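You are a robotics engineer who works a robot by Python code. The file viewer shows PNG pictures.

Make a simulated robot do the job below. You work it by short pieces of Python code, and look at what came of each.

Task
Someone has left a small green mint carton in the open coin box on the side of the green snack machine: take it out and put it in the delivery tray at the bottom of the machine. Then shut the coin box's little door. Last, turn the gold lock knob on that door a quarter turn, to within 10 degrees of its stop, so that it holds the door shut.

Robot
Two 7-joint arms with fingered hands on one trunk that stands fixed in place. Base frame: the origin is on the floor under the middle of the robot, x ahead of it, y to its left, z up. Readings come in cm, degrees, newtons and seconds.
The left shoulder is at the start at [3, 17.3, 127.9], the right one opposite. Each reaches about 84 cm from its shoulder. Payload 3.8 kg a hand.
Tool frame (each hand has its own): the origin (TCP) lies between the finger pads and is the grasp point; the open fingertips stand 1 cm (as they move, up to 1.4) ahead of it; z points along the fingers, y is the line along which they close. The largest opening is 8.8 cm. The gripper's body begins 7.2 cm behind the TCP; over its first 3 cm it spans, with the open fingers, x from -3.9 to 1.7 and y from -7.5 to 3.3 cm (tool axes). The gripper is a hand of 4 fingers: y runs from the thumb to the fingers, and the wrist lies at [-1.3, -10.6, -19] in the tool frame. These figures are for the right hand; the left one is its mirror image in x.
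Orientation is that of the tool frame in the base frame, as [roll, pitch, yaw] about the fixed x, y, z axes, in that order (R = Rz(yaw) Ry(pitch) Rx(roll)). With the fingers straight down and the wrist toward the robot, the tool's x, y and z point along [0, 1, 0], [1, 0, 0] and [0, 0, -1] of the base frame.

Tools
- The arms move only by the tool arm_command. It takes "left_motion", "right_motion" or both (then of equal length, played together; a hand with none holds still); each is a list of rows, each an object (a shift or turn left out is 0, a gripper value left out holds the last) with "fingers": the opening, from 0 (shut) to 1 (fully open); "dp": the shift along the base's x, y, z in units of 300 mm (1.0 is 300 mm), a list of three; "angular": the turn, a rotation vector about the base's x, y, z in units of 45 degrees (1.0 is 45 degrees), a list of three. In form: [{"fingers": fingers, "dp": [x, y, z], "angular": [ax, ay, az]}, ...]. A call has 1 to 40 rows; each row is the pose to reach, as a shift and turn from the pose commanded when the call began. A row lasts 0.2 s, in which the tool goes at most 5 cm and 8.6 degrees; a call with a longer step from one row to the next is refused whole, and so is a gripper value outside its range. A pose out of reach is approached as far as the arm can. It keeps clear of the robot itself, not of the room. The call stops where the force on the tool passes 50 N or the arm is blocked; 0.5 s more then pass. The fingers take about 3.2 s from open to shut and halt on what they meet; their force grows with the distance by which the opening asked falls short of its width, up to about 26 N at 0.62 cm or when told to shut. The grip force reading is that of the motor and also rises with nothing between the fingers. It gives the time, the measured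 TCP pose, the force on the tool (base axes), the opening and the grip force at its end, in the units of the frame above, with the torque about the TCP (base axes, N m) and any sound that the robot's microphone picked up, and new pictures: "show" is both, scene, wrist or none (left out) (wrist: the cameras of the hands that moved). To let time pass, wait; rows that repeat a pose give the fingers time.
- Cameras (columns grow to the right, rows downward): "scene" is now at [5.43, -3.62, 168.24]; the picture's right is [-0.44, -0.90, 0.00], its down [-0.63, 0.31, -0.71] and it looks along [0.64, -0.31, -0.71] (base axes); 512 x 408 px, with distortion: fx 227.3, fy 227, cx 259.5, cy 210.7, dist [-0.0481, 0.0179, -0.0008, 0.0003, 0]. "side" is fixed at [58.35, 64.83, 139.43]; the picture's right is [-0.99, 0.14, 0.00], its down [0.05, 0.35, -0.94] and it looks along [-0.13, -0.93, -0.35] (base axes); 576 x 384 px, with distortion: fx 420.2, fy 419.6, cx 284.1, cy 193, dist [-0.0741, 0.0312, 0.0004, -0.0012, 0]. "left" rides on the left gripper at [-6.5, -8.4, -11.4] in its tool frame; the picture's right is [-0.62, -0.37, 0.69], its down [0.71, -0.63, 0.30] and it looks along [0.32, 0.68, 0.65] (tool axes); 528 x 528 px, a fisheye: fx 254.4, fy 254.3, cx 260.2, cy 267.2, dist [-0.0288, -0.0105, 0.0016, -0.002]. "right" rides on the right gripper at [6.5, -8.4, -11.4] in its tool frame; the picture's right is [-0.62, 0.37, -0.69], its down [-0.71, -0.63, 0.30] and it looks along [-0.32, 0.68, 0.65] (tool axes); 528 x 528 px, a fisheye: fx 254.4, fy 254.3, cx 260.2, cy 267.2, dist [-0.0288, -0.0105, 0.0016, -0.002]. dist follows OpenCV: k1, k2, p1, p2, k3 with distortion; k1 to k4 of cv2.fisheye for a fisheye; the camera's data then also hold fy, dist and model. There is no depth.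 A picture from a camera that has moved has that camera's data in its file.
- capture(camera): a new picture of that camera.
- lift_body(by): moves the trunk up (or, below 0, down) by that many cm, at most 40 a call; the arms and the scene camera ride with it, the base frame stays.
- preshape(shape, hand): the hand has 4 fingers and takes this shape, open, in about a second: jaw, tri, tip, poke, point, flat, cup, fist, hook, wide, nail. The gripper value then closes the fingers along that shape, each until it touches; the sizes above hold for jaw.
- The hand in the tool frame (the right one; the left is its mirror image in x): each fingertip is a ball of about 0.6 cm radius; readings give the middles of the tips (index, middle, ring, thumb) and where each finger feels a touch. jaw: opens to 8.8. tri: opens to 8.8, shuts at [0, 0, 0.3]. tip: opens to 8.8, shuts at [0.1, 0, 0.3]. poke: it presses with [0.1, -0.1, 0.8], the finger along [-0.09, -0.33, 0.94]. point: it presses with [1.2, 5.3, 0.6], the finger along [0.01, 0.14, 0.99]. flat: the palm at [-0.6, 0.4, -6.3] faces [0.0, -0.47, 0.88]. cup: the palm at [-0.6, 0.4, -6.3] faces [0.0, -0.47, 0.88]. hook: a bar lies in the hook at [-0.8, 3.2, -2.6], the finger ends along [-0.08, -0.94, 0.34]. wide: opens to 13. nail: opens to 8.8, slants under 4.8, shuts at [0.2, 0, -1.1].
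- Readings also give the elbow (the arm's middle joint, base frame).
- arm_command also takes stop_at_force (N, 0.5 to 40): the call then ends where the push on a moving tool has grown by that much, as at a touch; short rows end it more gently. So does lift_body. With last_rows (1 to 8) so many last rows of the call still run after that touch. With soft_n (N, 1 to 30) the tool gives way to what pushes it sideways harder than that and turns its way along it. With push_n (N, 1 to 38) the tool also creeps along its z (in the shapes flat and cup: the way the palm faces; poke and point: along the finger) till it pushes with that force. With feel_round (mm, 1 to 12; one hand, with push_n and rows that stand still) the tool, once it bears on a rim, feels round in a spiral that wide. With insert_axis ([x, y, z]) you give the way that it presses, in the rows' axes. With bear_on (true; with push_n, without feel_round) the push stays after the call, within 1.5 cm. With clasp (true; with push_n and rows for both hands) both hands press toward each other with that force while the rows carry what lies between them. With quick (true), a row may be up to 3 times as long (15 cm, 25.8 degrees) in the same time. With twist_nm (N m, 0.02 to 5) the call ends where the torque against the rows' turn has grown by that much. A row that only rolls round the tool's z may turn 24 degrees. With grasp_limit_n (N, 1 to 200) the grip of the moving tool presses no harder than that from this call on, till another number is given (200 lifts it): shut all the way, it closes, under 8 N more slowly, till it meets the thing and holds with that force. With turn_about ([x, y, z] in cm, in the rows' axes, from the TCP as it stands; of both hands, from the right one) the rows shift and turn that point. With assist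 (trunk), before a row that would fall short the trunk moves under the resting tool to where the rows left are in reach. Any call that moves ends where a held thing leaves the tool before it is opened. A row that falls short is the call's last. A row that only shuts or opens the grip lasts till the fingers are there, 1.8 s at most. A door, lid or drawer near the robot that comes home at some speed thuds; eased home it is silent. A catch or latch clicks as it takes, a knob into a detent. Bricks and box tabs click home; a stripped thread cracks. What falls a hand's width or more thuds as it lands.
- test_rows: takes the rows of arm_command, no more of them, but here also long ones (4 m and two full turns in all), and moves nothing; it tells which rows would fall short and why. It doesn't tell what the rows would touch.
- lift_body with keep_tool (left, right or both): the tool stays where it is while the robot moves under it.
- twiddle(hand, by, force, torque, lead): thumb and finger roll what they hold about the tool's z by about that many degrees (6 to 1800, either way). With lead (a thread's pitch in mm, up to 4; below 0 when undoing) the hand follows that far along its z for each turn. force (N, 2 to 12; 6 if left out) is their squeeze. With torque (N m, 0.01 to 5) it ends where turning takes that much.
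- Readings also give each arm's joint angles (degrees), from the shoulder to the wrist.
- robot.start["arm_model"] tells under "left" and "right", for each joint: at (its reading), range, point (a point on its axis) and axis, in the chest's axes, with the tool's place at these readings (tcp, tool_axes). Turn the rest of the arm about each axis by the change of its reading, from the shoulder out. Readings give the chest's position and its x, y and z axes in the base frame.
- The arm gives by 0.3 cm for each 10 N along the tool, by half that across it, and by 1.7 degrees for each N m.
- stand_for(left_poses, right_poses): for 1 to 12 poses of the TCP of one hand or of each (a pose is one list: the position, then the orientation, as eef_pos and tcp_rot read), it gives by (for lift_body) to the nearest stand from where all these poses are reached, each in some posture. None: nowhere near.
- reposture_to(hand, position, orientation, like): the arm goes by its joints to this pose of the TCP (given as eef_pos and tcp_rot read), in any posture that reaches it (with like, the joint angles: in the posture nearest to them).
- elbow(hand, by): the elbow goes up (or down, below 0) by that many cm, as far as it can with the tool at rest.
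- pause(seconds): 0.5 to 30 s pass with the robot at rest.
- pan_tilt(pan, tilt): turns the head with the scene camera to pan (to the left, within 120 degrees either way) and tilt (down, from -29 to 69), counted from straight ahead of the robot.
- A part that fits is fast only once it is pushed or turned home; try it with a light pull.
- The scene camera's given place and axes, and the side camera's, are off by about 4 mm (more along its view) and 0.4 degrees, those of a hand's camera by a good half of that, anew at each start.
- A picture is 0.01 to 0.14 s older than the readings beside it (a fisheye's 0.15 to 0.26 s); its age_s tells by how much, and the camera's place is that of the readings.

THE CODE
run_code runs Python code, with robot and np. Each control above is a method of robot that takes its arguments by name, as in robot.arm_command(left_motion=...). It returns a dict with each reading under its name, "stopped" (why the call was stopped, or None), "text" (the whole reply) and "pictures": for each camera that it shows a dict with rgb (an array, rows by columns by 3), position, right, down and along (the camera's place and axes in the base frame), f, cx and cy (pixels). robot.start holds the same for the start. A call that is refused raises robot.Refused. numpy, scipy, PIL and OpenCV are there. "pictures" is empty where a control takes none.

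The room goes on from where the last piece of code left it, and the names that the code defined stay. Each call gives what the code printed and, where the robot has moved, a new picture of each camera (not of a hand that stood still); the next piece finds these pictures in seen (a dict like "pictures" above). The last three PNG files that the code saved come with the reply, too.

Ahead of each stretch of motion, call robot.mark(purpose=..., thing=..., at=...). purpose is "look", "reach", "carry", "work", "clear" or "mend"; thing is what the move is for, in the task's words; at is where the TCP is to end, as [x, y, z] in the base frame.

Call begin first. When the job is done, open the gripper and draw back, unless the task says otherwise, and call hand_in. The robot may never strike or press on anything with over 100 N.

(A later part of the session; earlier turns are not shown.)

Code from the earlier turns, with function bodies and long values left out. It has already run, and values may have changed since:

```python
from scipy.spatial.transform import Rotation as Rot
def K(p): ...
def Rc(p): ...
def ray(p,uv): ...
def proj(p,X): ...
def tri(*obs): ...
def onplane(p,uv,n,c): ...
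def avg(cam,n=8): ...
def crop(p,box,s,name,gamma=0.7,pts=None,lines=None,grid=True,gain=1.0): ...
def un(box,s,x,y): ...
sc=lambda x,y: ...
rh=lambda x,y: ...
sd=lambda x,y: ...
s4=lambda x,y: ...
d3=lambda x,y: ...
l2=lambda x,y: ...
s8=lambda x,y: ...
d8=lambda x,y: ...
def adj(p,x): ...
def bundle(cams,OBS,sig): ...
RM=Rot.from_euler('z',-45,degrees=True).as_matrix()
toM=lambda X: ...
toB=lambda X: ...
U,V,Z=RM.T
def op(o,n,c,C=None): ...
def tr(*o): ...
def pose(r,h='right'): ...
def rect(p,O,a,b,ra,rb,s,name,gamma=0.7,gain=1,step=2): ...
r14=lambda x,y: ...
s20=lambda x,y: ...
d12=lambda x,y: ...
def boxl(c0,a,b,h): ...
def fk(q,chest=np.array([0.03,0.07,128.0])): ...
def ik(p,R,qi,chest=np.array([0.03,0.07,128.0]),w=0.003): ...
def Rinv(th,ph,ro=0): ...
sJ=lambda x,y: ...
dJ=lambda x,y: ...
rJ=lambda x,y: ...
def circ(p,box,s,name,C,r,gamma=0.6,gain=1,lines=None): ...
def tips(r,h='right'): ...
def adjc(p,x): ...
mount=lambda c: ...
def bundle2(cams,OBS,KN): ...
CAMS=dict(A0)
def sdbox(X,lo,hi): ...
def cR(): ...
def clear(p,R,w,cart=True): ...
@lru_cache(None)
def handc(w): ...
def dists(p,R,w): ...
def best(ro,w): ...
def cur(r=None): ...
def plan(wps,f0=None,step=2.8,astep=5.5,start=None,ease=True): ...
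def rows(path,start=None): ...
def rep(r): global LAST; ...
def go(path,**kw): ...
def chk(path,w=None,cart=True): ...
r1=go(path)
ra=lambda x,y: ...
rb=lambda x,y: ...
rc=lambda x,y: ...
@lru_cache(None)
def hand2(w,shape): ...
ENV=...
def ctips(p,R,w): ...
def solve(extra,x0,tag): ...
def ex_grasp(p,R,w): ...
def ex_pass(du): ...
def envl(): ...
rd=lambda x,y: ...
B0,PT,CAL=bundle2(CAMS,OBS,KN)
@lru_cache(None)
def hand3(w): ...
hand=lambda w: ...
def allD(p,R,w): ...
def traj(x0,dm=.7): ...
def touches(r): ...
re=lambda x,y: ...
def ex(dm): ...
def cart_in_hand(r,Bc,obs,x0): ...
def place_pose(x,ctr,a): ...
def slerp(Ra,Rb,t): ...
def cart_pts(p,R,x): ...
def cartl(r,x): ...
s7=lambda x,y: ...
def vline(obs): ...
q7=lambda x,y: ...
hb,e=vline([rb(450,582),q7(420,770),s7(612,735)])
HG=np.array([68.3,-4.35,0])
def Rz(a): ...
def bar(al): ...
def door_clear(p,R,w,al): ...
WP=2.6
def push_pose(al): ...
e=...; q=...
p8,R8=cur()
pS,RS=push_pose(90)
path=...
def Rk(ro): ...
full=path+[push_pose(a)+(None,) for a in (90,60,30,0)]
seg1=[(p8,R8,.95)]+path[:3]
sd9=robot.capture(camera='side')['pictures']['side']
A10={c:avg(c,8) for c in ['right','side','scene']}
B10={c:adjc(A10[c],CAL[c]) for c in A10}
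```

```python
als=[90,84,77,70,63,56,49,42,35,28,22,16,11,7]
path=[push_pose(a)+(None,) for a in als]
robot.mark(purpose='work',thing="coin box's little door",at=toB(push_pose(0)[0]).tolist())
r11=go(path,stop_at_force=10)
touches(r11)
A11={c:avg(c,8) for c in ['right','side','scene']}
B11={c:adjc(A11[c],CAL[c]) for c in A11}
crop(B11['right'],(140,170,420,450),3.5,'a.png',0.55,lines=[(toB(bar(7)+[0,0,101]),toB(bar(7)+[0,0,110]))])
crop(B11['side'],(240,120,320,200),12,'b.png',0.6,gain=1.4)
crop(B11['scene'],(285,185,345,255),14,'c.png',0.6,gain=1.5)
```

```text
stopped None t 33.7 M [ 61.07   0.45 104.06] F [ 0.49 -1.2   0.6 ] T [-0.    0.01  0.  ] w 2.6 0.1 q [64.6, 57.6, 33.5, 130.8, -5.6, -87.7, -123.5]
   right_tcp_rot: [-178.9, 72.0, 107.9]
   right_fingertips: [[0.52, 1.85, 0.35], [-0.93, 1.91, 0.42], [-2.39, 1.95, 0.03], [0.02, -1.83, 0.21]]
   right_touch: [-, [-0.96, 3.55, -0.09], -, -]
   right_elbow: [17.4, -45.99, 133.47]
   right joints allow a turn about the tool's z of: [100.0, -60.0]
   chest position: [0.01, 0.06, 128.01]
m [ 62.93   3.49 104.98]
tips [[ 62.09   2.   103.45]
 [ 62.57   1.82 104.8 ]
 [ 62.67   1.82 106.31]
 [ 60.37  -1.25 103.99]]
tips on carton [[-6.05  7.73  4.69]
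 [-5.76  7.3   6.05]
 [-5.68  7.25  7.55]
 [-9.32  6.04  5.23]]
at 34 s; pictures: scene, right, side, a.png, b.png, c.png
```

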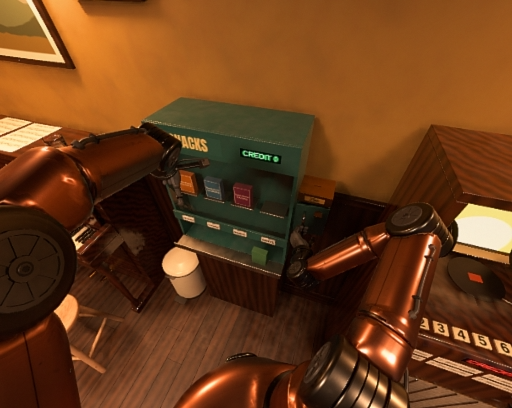

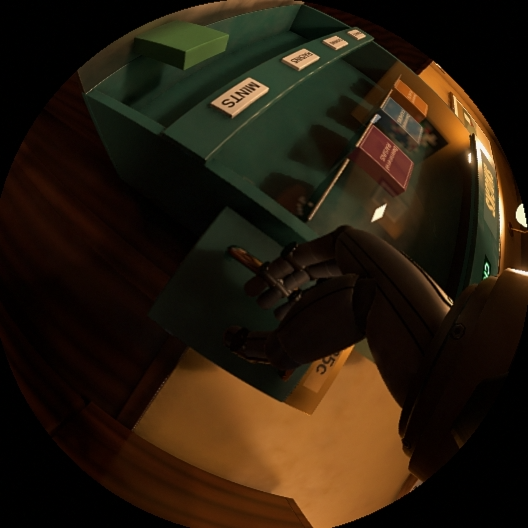

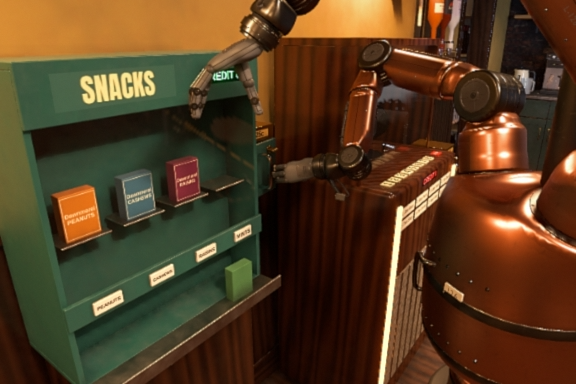

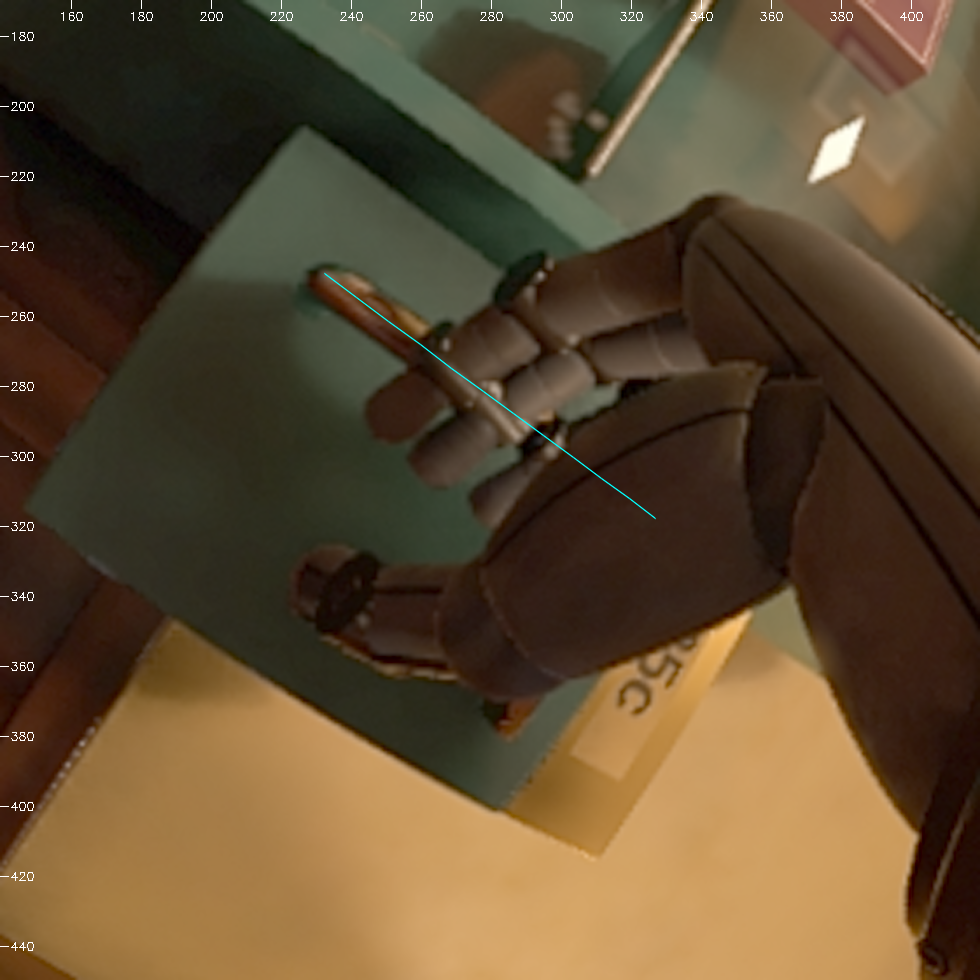

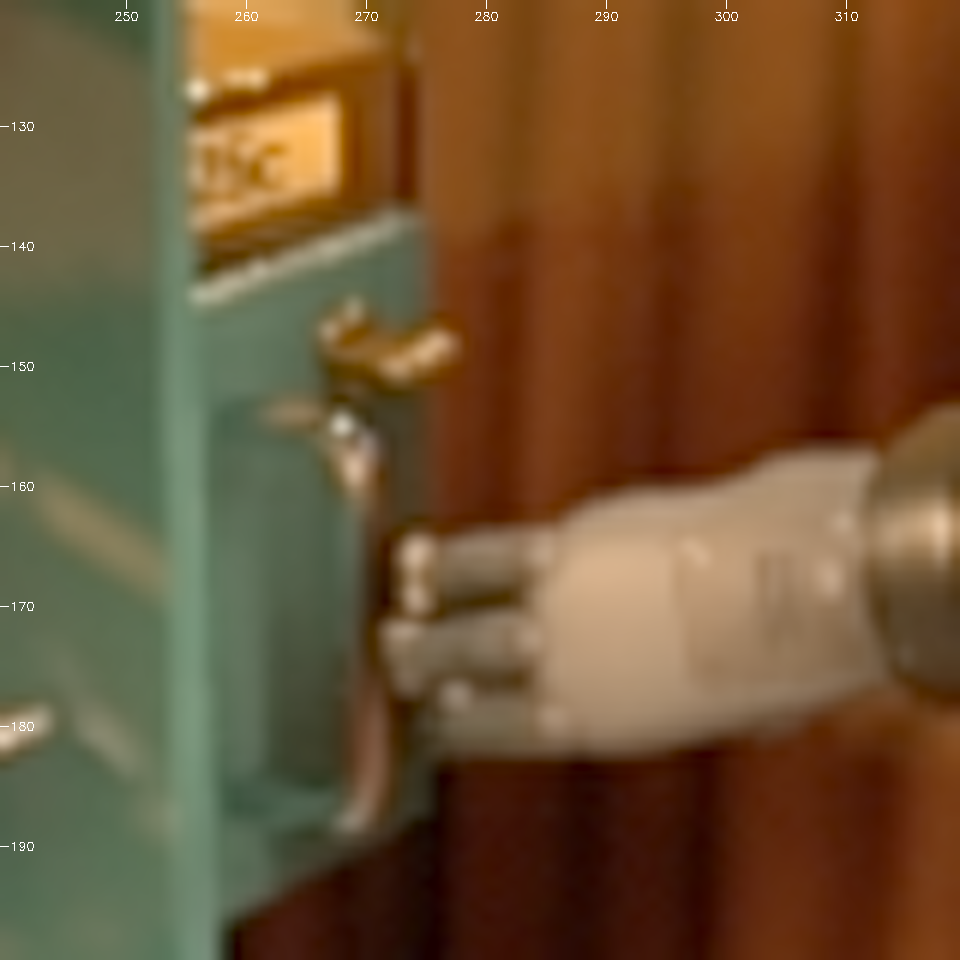

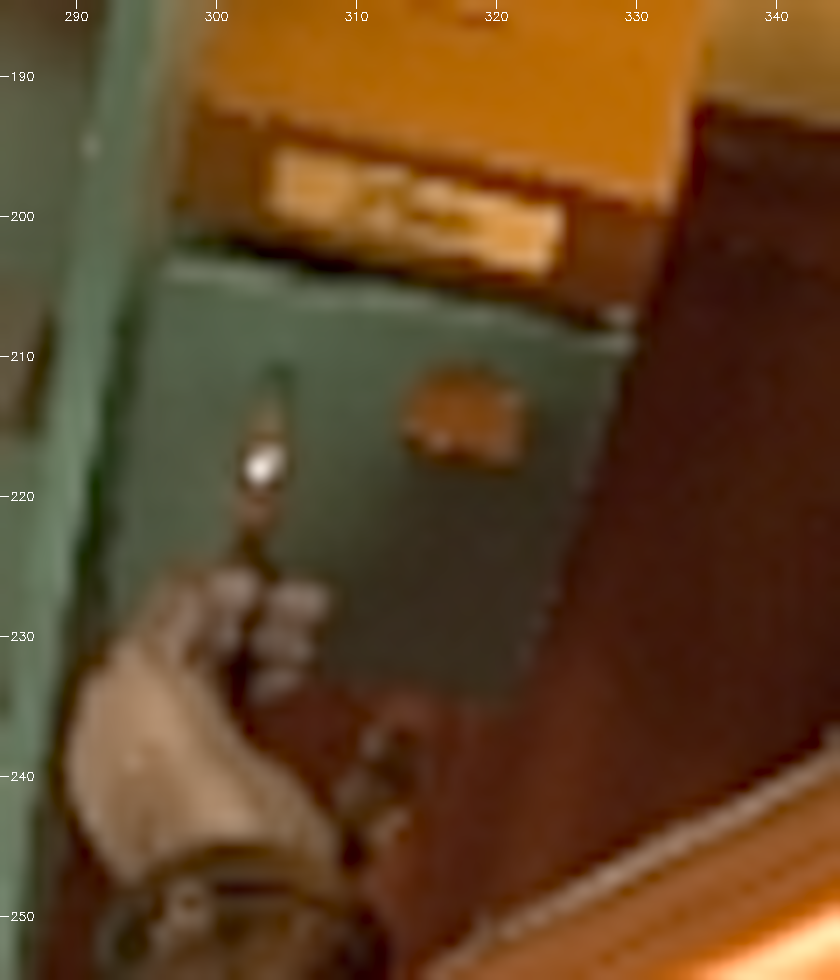

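```python
p,R=cur()
d=np.array([.9,.43,0])
path=[(p+d*s,R,None) for s in (.3,.6,.85,1.05,1.25,1.45,1.65,1.85)]
r12=go(path,stop_at_force=5)
touches(r12)
A12={c:avg(c,10) for c in ['right','side','scene','left']}
B12={c:adjc(A12[c],CAL[c]) for c in A12}
def doorl(al): 
    c=[HG+Rz(al)@np.array(x) for x in ([-.2,-.15,98],[-.2,11.75,98],[-.2,11.75,112.9],[-.2,-.15,112.9])]
    return [(toB(c[i]),toB(c[(i+1)%4])) for i in range(4)]+[(toB(bar(al)+[0,0,101]),toB(bar(al)+[0,0,110]))]
crop(B12['right'],(140,170,420,450),3.5,'a.png',0.55,lines=doorl(0))
crop(B12['side'],(250,125,290,165),24,'b.png',0.6,gain=1.4)
crop(B12['scene'],(292,192,336,236),22,'c.png',0.6,gain=1.5)
```

```text
stopped stopped in row 7 (right hand): the force on the tool changed by as much as was asked; the commanded pose now lies on the row's line, as far along as the tool got t 35.6 M [ 61.86   0.94 104.11] F [-3.25 -0.99  0.  ] T [ 0.03 -0.03  0.08] w 2.54 0.2 q [63.7, 57.5, 33.4, 128.8, -5.0, -86.0, -123.3]
   right_tcp_rot: [-179.0, 72.1, 107.9]
   right_fingertips: [[0.52, 1.85, 0.35], [-0.95, 1.63, 0.29], [-2.39, 1.95, 0.03], [0.02, -1.83, 0.21]]
   right_touch: [-, [-1.08, 3.33, -0.09], -, -]
   right_elbow: [17.54, -45.82, 133.17]
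   right joints allow a turn about the tool's z of: [100.0, -60.0]
   chest position: [-0.14, -0.1, 127.93]
   heard: click
   stopped in row 7 (right hand): the force on the tool changed by as much as was asked; the commanded pose now lies on the row's line, as far along as the tool got
m [ 63.65   3.77 105.15]
tips [[ 62.89   2.49 103.5 ]
 [ 63.13   2.12 104.92]
 [ 63.46   2.31 106.36]
 [ 61.17  -0.77 104.04]]
tips on carton [[-5.12  7.67  4.74]
 [-5.13  7.23  6.16]
 [-4.74  7.2   7.61]
 [-8.38  5.98  5.28]]
at 36 s; pictures: scene, right, side, a.png, b.png, c.png
```

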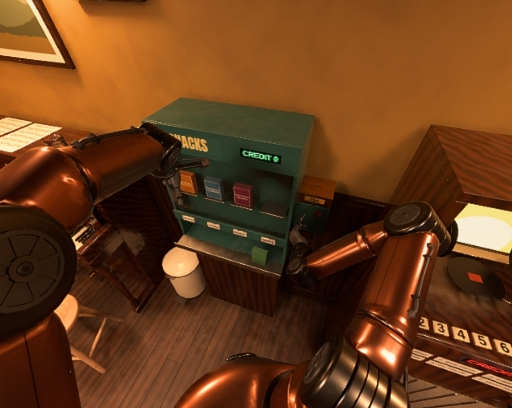

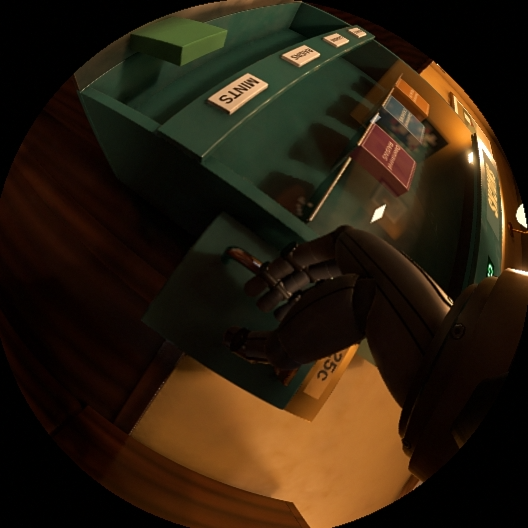

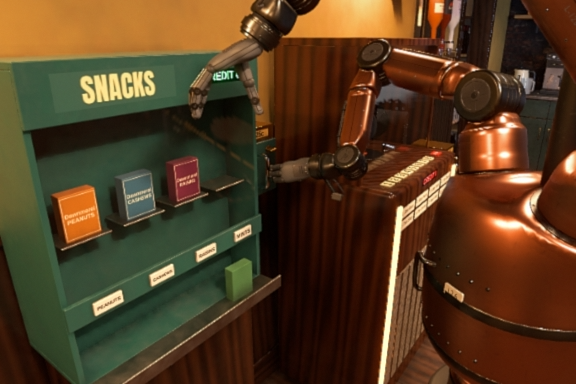

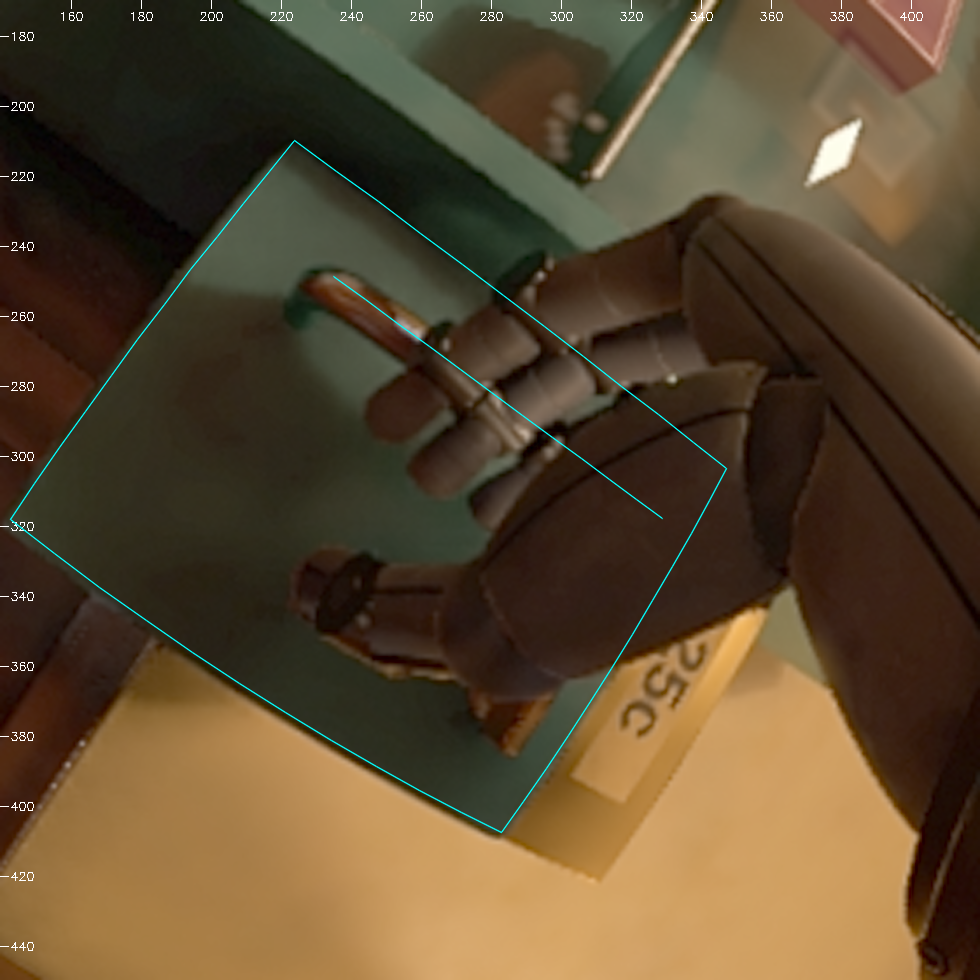

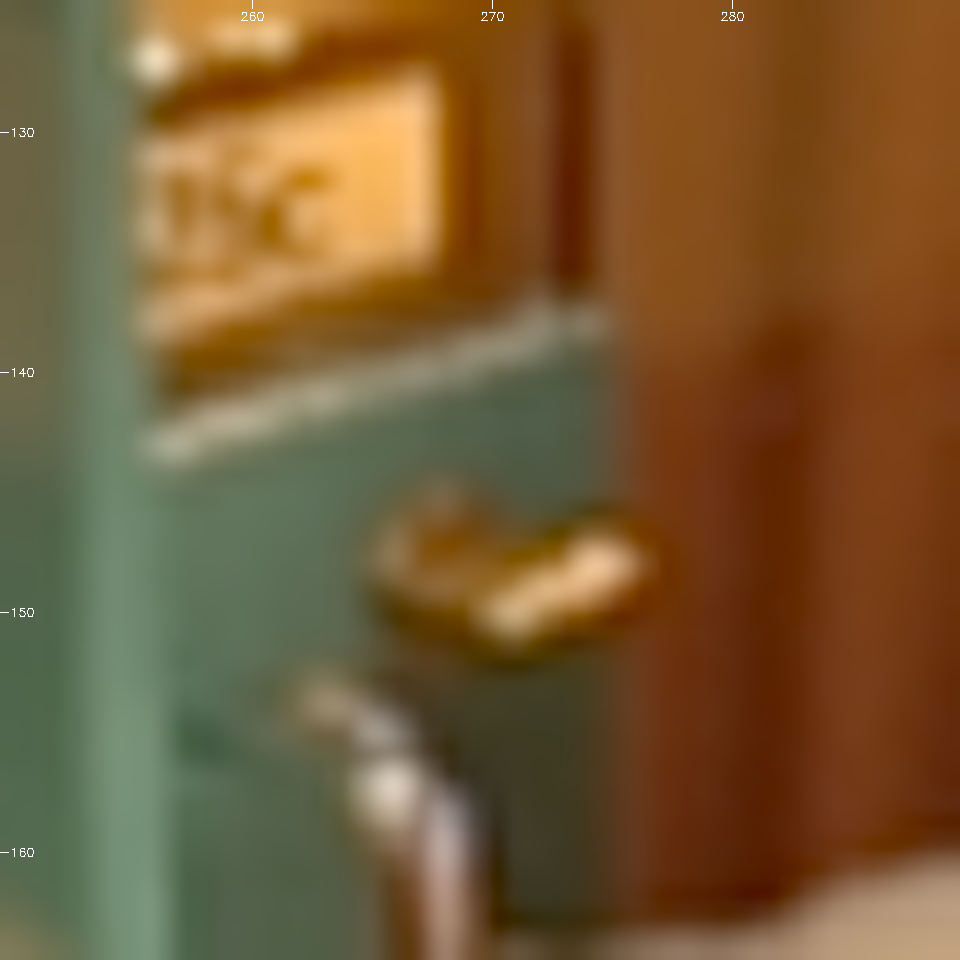

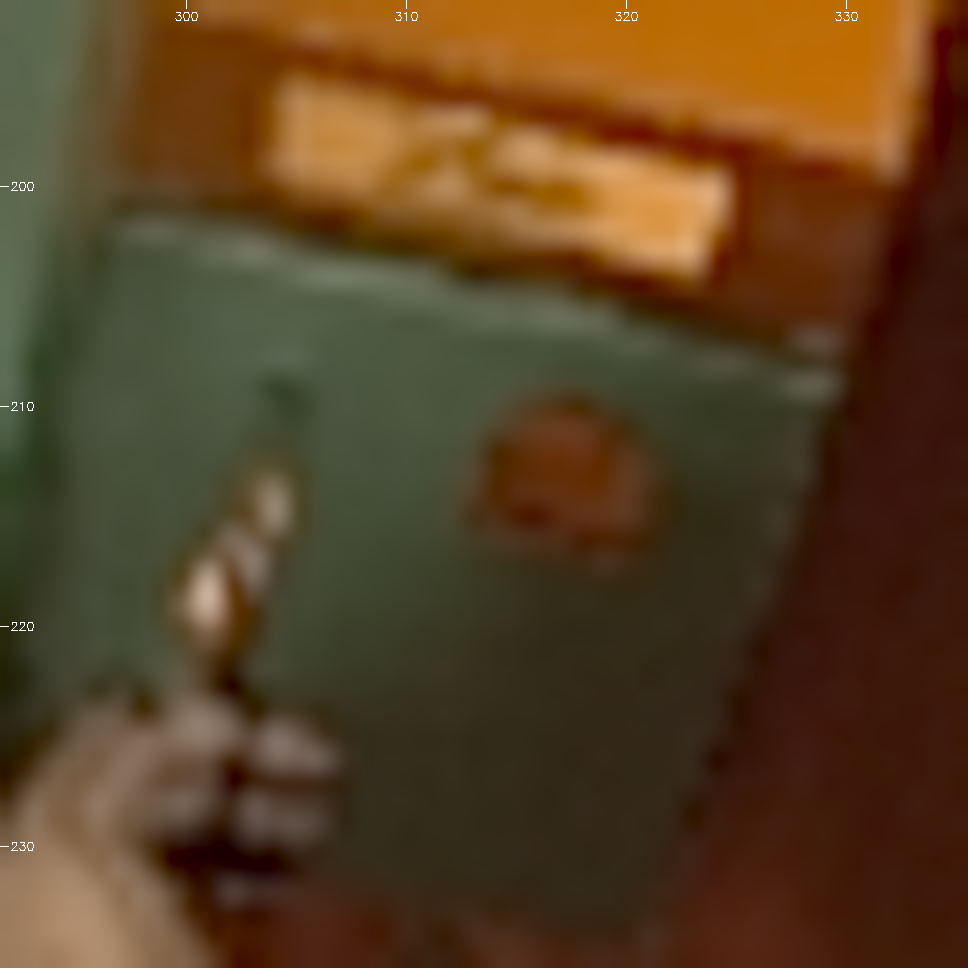

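```python
for c in B12: B0[c+'_12']=B12[c];CAMS[c+'_12']=A12[c]
k_r=lambda x,y:('right_12',un((140,170),3.5,x,y));k_d=lambda x,y:('side_12',un((250,125),24,x,y));k_s=lambda x,y:('scene_12',un((292,192),22,x,y))
print('outer right end',tr(k_r(510,750),k_d(640,560),k_s(635,560)))
print('outer left end',tr(k_d(505,630),k_s(472,525)))
print('disc top',op(k_d(440,490),U,67.9),op(k_s(570,395),U,67.9))
print(op(k_d(640,560),U,65.7),op(k_d(505,630),U,65.7),op(k_s(635,560),U,65.7),op(k_s(472,525),U,65.7),op(k_r(510,750),U,65.7))
rect(B12['right'],toB([65.8,0,0]),-V,-Z,(-5,5),(-115,-105),80,'a.png',0.55,2,1)
rect(B12['scene'],toB([0,0,111.2]),-V,-U,(-6,5),(-72,-62),80,'b.png',0.55,2,1)
rect(B11['scene'],toB([0,0,111.2]),-V,-U,(-6,5),(-72,-62),80,'c.png',0.55,2,1)
```

```text
outer right end (array([ 65.52,  -2.18, 110.5 ]), [0.05, 0.22, 0.2])
outer left end (array([ 65.46,   0.45, 110.34]), [0.11, 0.11])
disc top [ 67.9   -1.27 111.36] [ 67.9   -0.62 111.22]
[ 65.7   -2.21 110.66] [ 65.7    0.29 110.35] [ 65.7   -2.22 110.04] [ 65.7    0.41 109.96] [ 65.7   -2.2  110.53]
at 36 s; pictures: a.png, b.png, c.png
```

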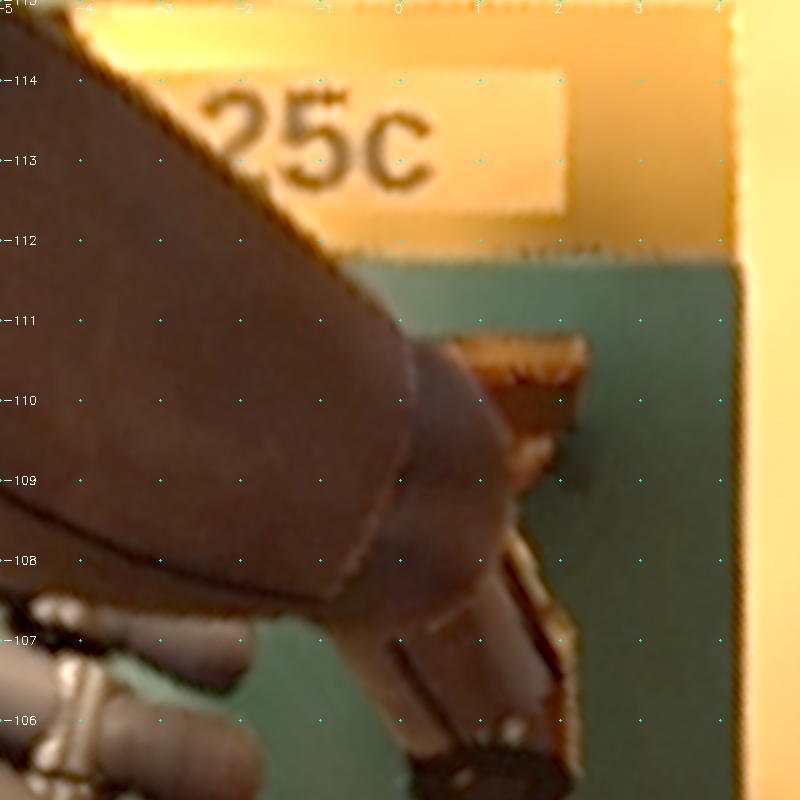

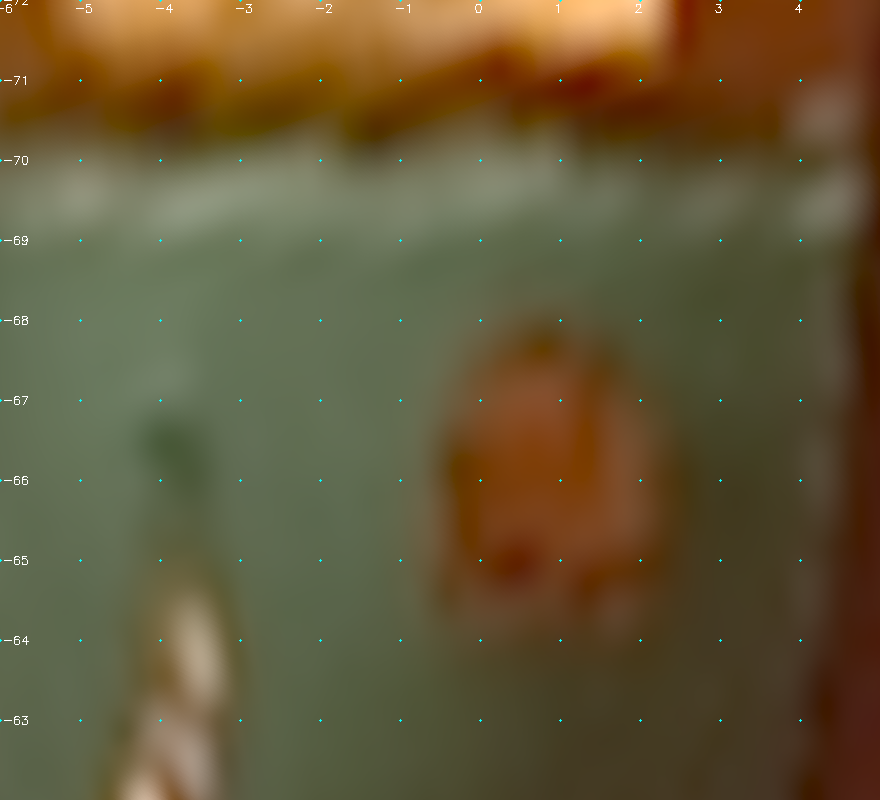

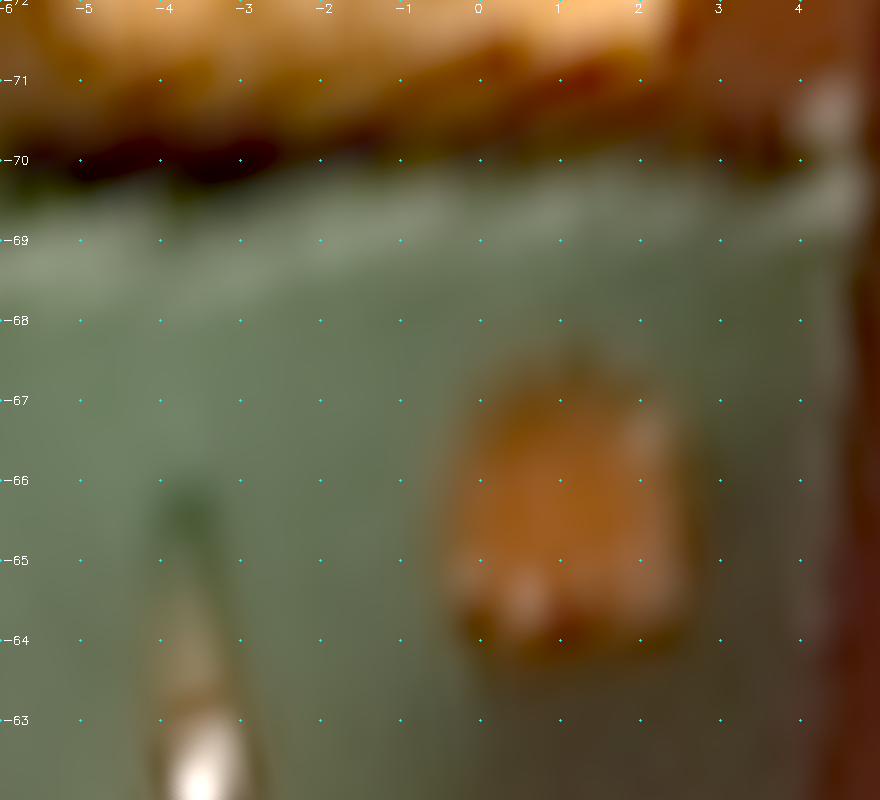

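```python
KN0=np.array([66.2,-0.9,110.45])
def door_clear(p,R,w,al=0):
    C,r,n=hand(w);X=(p+C@R.T-HG)@Rz(al);o={}
    for k,(lo,hi,rr) in {'leaf':([-.2,0,98],[.45,11.8,112.9],0),'bar':([-4.1,8.3,101],[-4.1,8.3,110],.42),'legT':([-4,8.3,110],[0,8.3,110],.42),'legB':([-4,8.3,101],[0,8.3,101],.42),'knob':([-2.8,2.05,110.15],[0,4.85,110.75],0)}.items():
        d=sdbox(X,lo,hi)-r-rr;i=d.argmin();o[k]=(round(float(d[i]),2),str(n[i]))
    return o
def kpose(ro,du=0):
    R=Rk(ro);return KN0+[du,0,0]+R@[.15,0,0],R
p,R=cur();pk,Rk0=kpose(90,-3.2)
path=plan([(p+[-1.3,-.8,1.0],slerp(R,Rk0,.13),None),(pk+[-1.6,0,-.6],slerp(R,Rk0,.88),None),(pk,Rk0,None)],step=1.5,astep=7)
for p_,R_,f in path:
    o=door_clear(p_,R_,2.6);o['mach']=clear(p_,R_,2.6)['mach'];k=min(o,key=lambda k:o[k][0]);print(p_,k,o[k])
for ro in (0,30,60,90,135,180): print(ro,door_clear(*kpose(ro),.7))
for seq in ([90,135,185],[90,45,-5]): print(robot.test_rows(right_motion=rows(path+[kpose(a)+(None,) for a in seq]))['text'])
```

```text
[ 61.49   0.73 104.34] bar (0.5, 'm1')
[ 60.95   0.42 104.67] bar (1.2, 'm1')
[ 60.57   0.15 105.08] bar (1.76, 'm1')
[ 60.57   0.01 105.53] bar (1.99, 'm1')
[ 60.58  -0.14 106.02] bar (2.26, 'm1')
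[ 60.61  -0.28 106.54] bar (2.57, 'm1')
[ 60.66  -0.41 107.07] bar (2.72, 'i2')
[ 60.74  -0.52 107.6 ] bar (2.85, 'i2')
[ 60.83  -0.61 108.12] bar (2.98, 'i2')
[ 60.95  -0.68 108.61] knob (2.96, 'm2')
[ 61.08  -0.72 109.06] knob (2.93, 'i2')
[ 61.23  -0.74 109.47] knob (2.86, 'i2')
[ 61.39  -0.75 109.82] knob (2.84, 'i2')
[ 61.84  -0.75 110.1 ] knob (2.56, 'i2')
[ 62.53  -0.75 110.31] knob (2.09, 'i2')
[ 63.    -0.75 110.45] knob (1.82, 'i2')
0 {'leaf': (0.78, 't2'), 'bar': (0.87, 'm0'), 'legT': (0.9, 'm0'), 'legB': (8.0, 'i0'), 'knob': (-0.72, 't2')}
30 {'leaf': (0.78, 't2'), 'bar': (2.04, 'i0'), 'legT': (2.07, 'i0'), 'legB': (8.78, 'i0'), 'knob': (-0.76, 'i2')}
60 {'leaf': (0.78, 't2'), 'bar': (2.46, 'i1'), 'legT': (2.47, 'i1'), 'legB': (8.17, 't1'), 'knob': (-0.47, 'i2')}
90 {'leaf': (0.78, 't2'), 'bar': (3.17, 't1'), 'legT': (3.26, 'i1'), 'legB': (7.79, 't0'), 'knob': (-0.03, 'i2')}
135 {'leaf': (0.78, 't2'), 'bar': (2.32, 't1'), 'legT': (2.34, 't1'), 'legB': (7.91, 'fl'), 'knob': (-0.74, 'm2')}
180 {'leaf': (0.78, 't2'), 'bar': (2.45, 't1'), 'legT': (2.47, 't1'), 'legB': (8.3, 'r2'), 'knob': (-0.72, 't2')}
every row is in reach
right fingertips at the last pose, as now bent (base frame): [[45.1, -49.1, 111.1], [45.2, -48.9, 109.7], [45.0, -48.8, 108.3], [47.6, -46.4, 110.9]]
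every row is in reach
right fingertips at the last pose, as now bent (base frame): [[47.6, -46.6, 109.8], [47.6, -46.6, 111.2], [47.6, -46.1, 112.6], [45.0, -49.1, 110.6]]
at 36 s; pictures: scene, side
```

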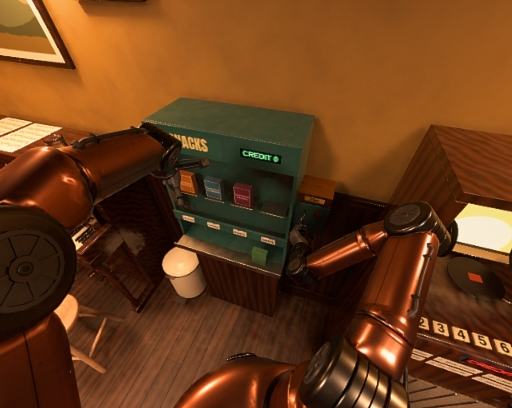

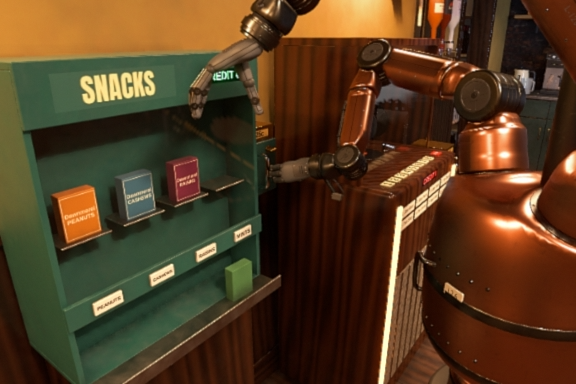

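```python
robot.mark(purpose='reach',thing='gold lock knob',at=toB(kpose(90)[0]).tolist())
r13=go(path)
A13={c:avg(c,10) for c in ['right','side','scene']}
B13={c:adjc(A13[c],CAL[c]) for c in A13}
print(cur(), toM(B13['right']['position']))
kl=boxl([65.55,-2.3,110.15],[2.1,0,0],[0,2.8,0],[0,0,.6])
crop(B13['right'],(150,230,310,390),6,'a.png',0.55,gain=1.5)
crop(B13['right'],(150,230,310,390),6,'b.png',0.55,lines=doorl(0)+kl,gain=1.5)
crop(B13['side'],(245,115,325,195),12,'c.png',0.6,gain=1.4)
```

```text
stopped None t 39.4 M [ 63.23  -0.83 110.59] F [-0.71 -0.14 -0.6 ] T [ 0.   -0.01 -0.01] w 2.58 0.1 q [86.8, 90.7, 50.8, 109.6, -71.7, -100.0, -65.7]
   right_tcp_rot: [90.1, -0.2, 44.9]
   right_fingertips: [[0.52, 1.85, 0.35], [-0.89, 1.75, 0.3], [-2.39, 1.95, 0.03], [0.02, -1.83, 0.21]]
   right_elbow: [7.31, -46.29, 114.58]
   right joints allow a turn about the tool's z of: [270.0, -150.0]
   chest position: [-0.09, -0.14, 127.96]
(array([ 63.23,  -0.83, 110.59]), array([[ 0.,  0.,  1.],
       [ 1., -0., -0.],
       [ 0.,  1., -0.]])) [ 51.95   5.76 101.98]
at 39 s; pictures: scene, right, side, a.png, b.png, c.png
```

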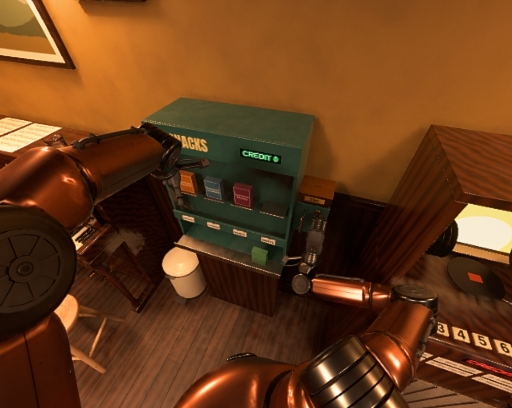

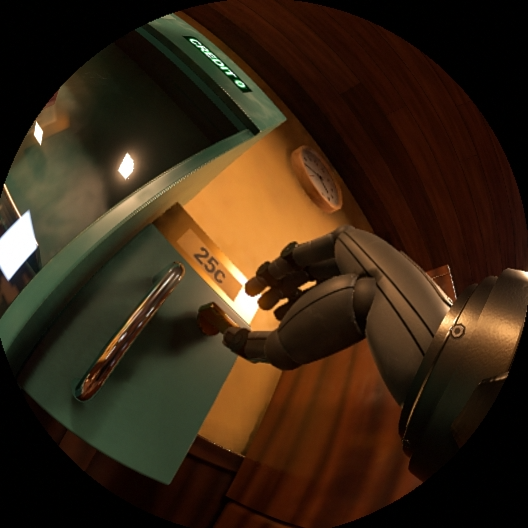

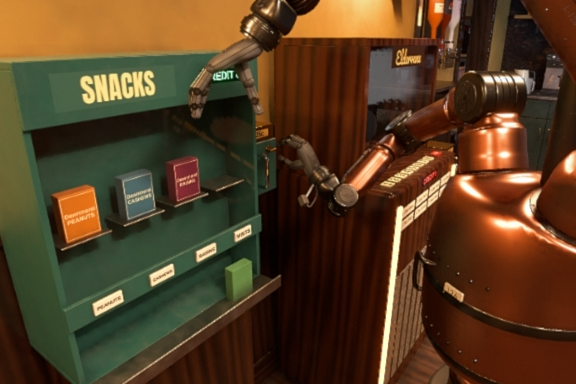

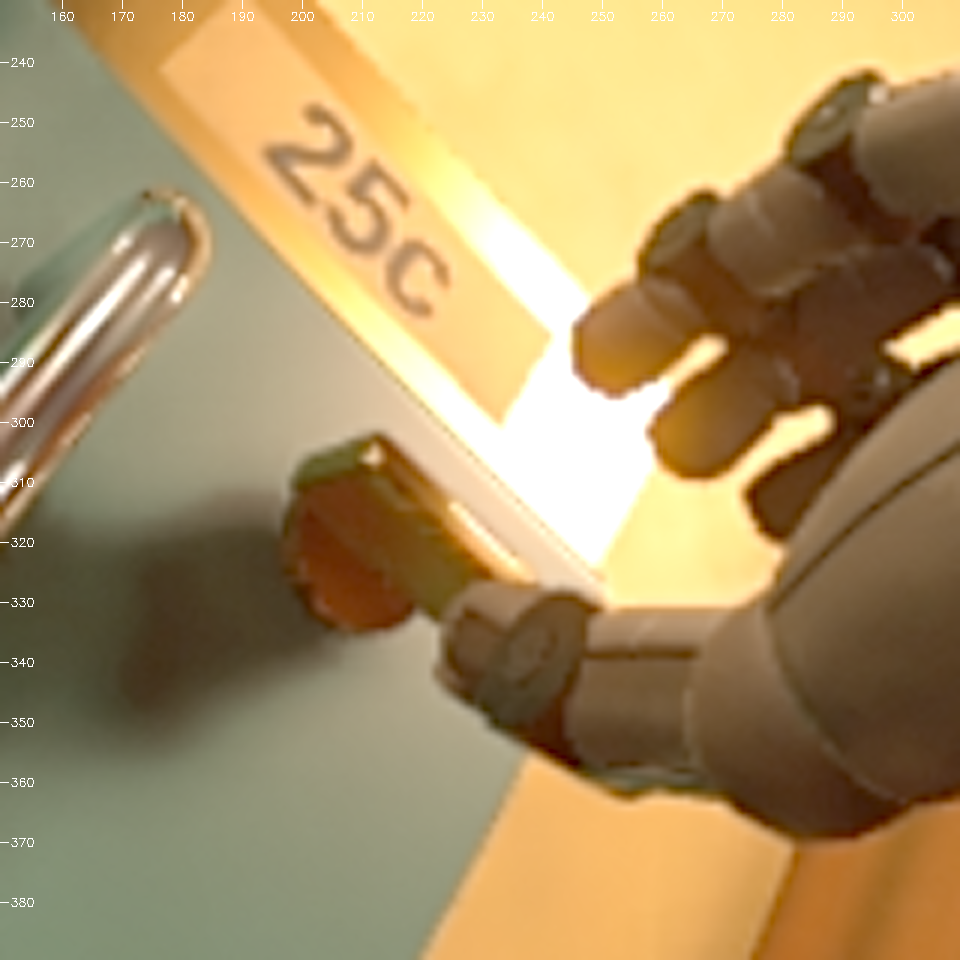

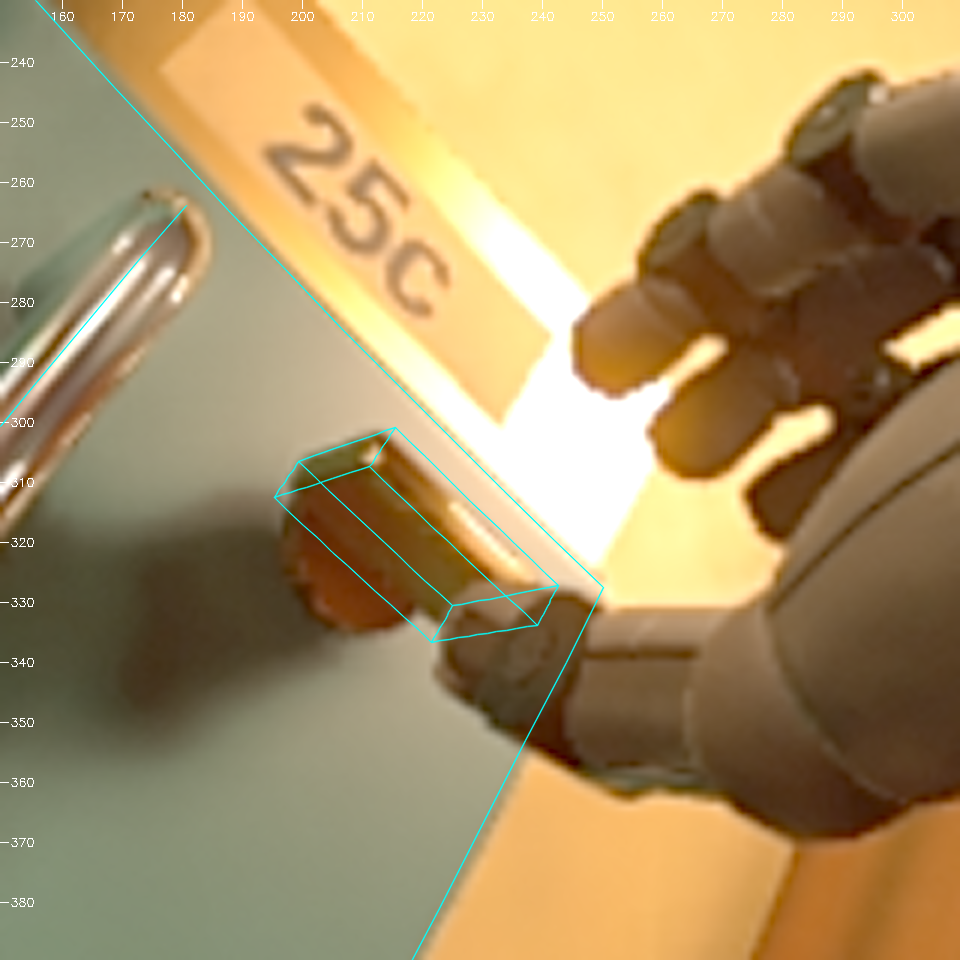

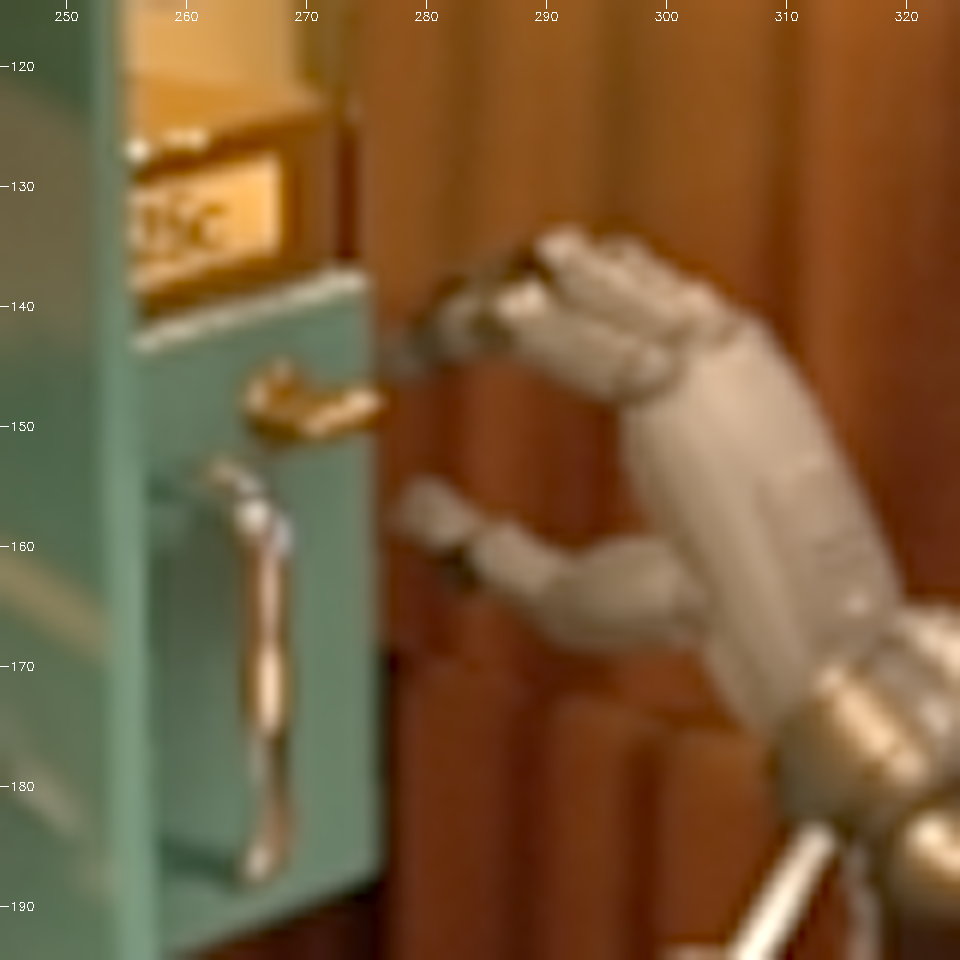

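```python
p,R=cur();pg=np.array([66.35,-.8,110.48])
path=[(p+(pg-p)*.35,R,.27),(p+(pg-p)*.75,R,.23),(pg,R,.19),(pg,R,0.),(pg,R,0.)]
r14=go(path,grasp_limit_n=14,stop_at_force=10)
touches(r14)
A14={c:avg(c,6) for c in ['right','side']}
B14={c:adjc(A14[c],CAL[c]) for c in A14}
crop(B14['right'],(150,230,310,390),6,'a.png',0.55,gain=1.5)
crop(B14['side'],(245,115,325,195),12,'c.png',0.6,gain=1.4)
```

```text
stopped None t 42.5 M [ 66.11  -0.79 110.42] F [-1.34 -0.49  0.8 ] T [ 0.04 -0.05 -0.01] w 0.26 13.9 q [84.7, 90.4, 52.6, 103.5, -69.2, -97.4, -61.9]
   right_tcp_rot: [90.1, -0.3, 44.9]
   right_mean force: [-0.9, 0.55, 0.97]
   right_fingertips: [[0.58, 0.62, 0.29], [-0.91, 0.76, 0.28], [-2.44, 0.19, 0.0], [0.14, -0.58, 0.2]]
   right_touch: [[0.62, 0.53, 0.44], [-0.88, 0.37, 0.3], -, [0.11, -0.24, 0.21]]
   right_elbow: [8.81, -46.34, 114.8]
   right joints allow a turn about the tool's z of: [270.0, -250.0]
   chest position: [-0.11, -0.13, 127.96]
i [ 66.56  -0.18 110.95]
m [ 66.41  -1.67 110.78]
t [ 66.32  -0.68 110.18]
tips [[ 66.41  -0.22 111.04]
 [ 66.39  -1.71 111.17]
 [ 66.11  -3.23 110.6 ]
 [ 66.31  -0.65 109.84]]
tips on carton [[-3.77  3.44 12.28]
 [-4.63  2.23 12.42]
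 [-5.74  1.14 11.84]
 [-4.1   3.14 11.08]]
at 43 s; pictures: scene, right, side, a.png, c.png
```

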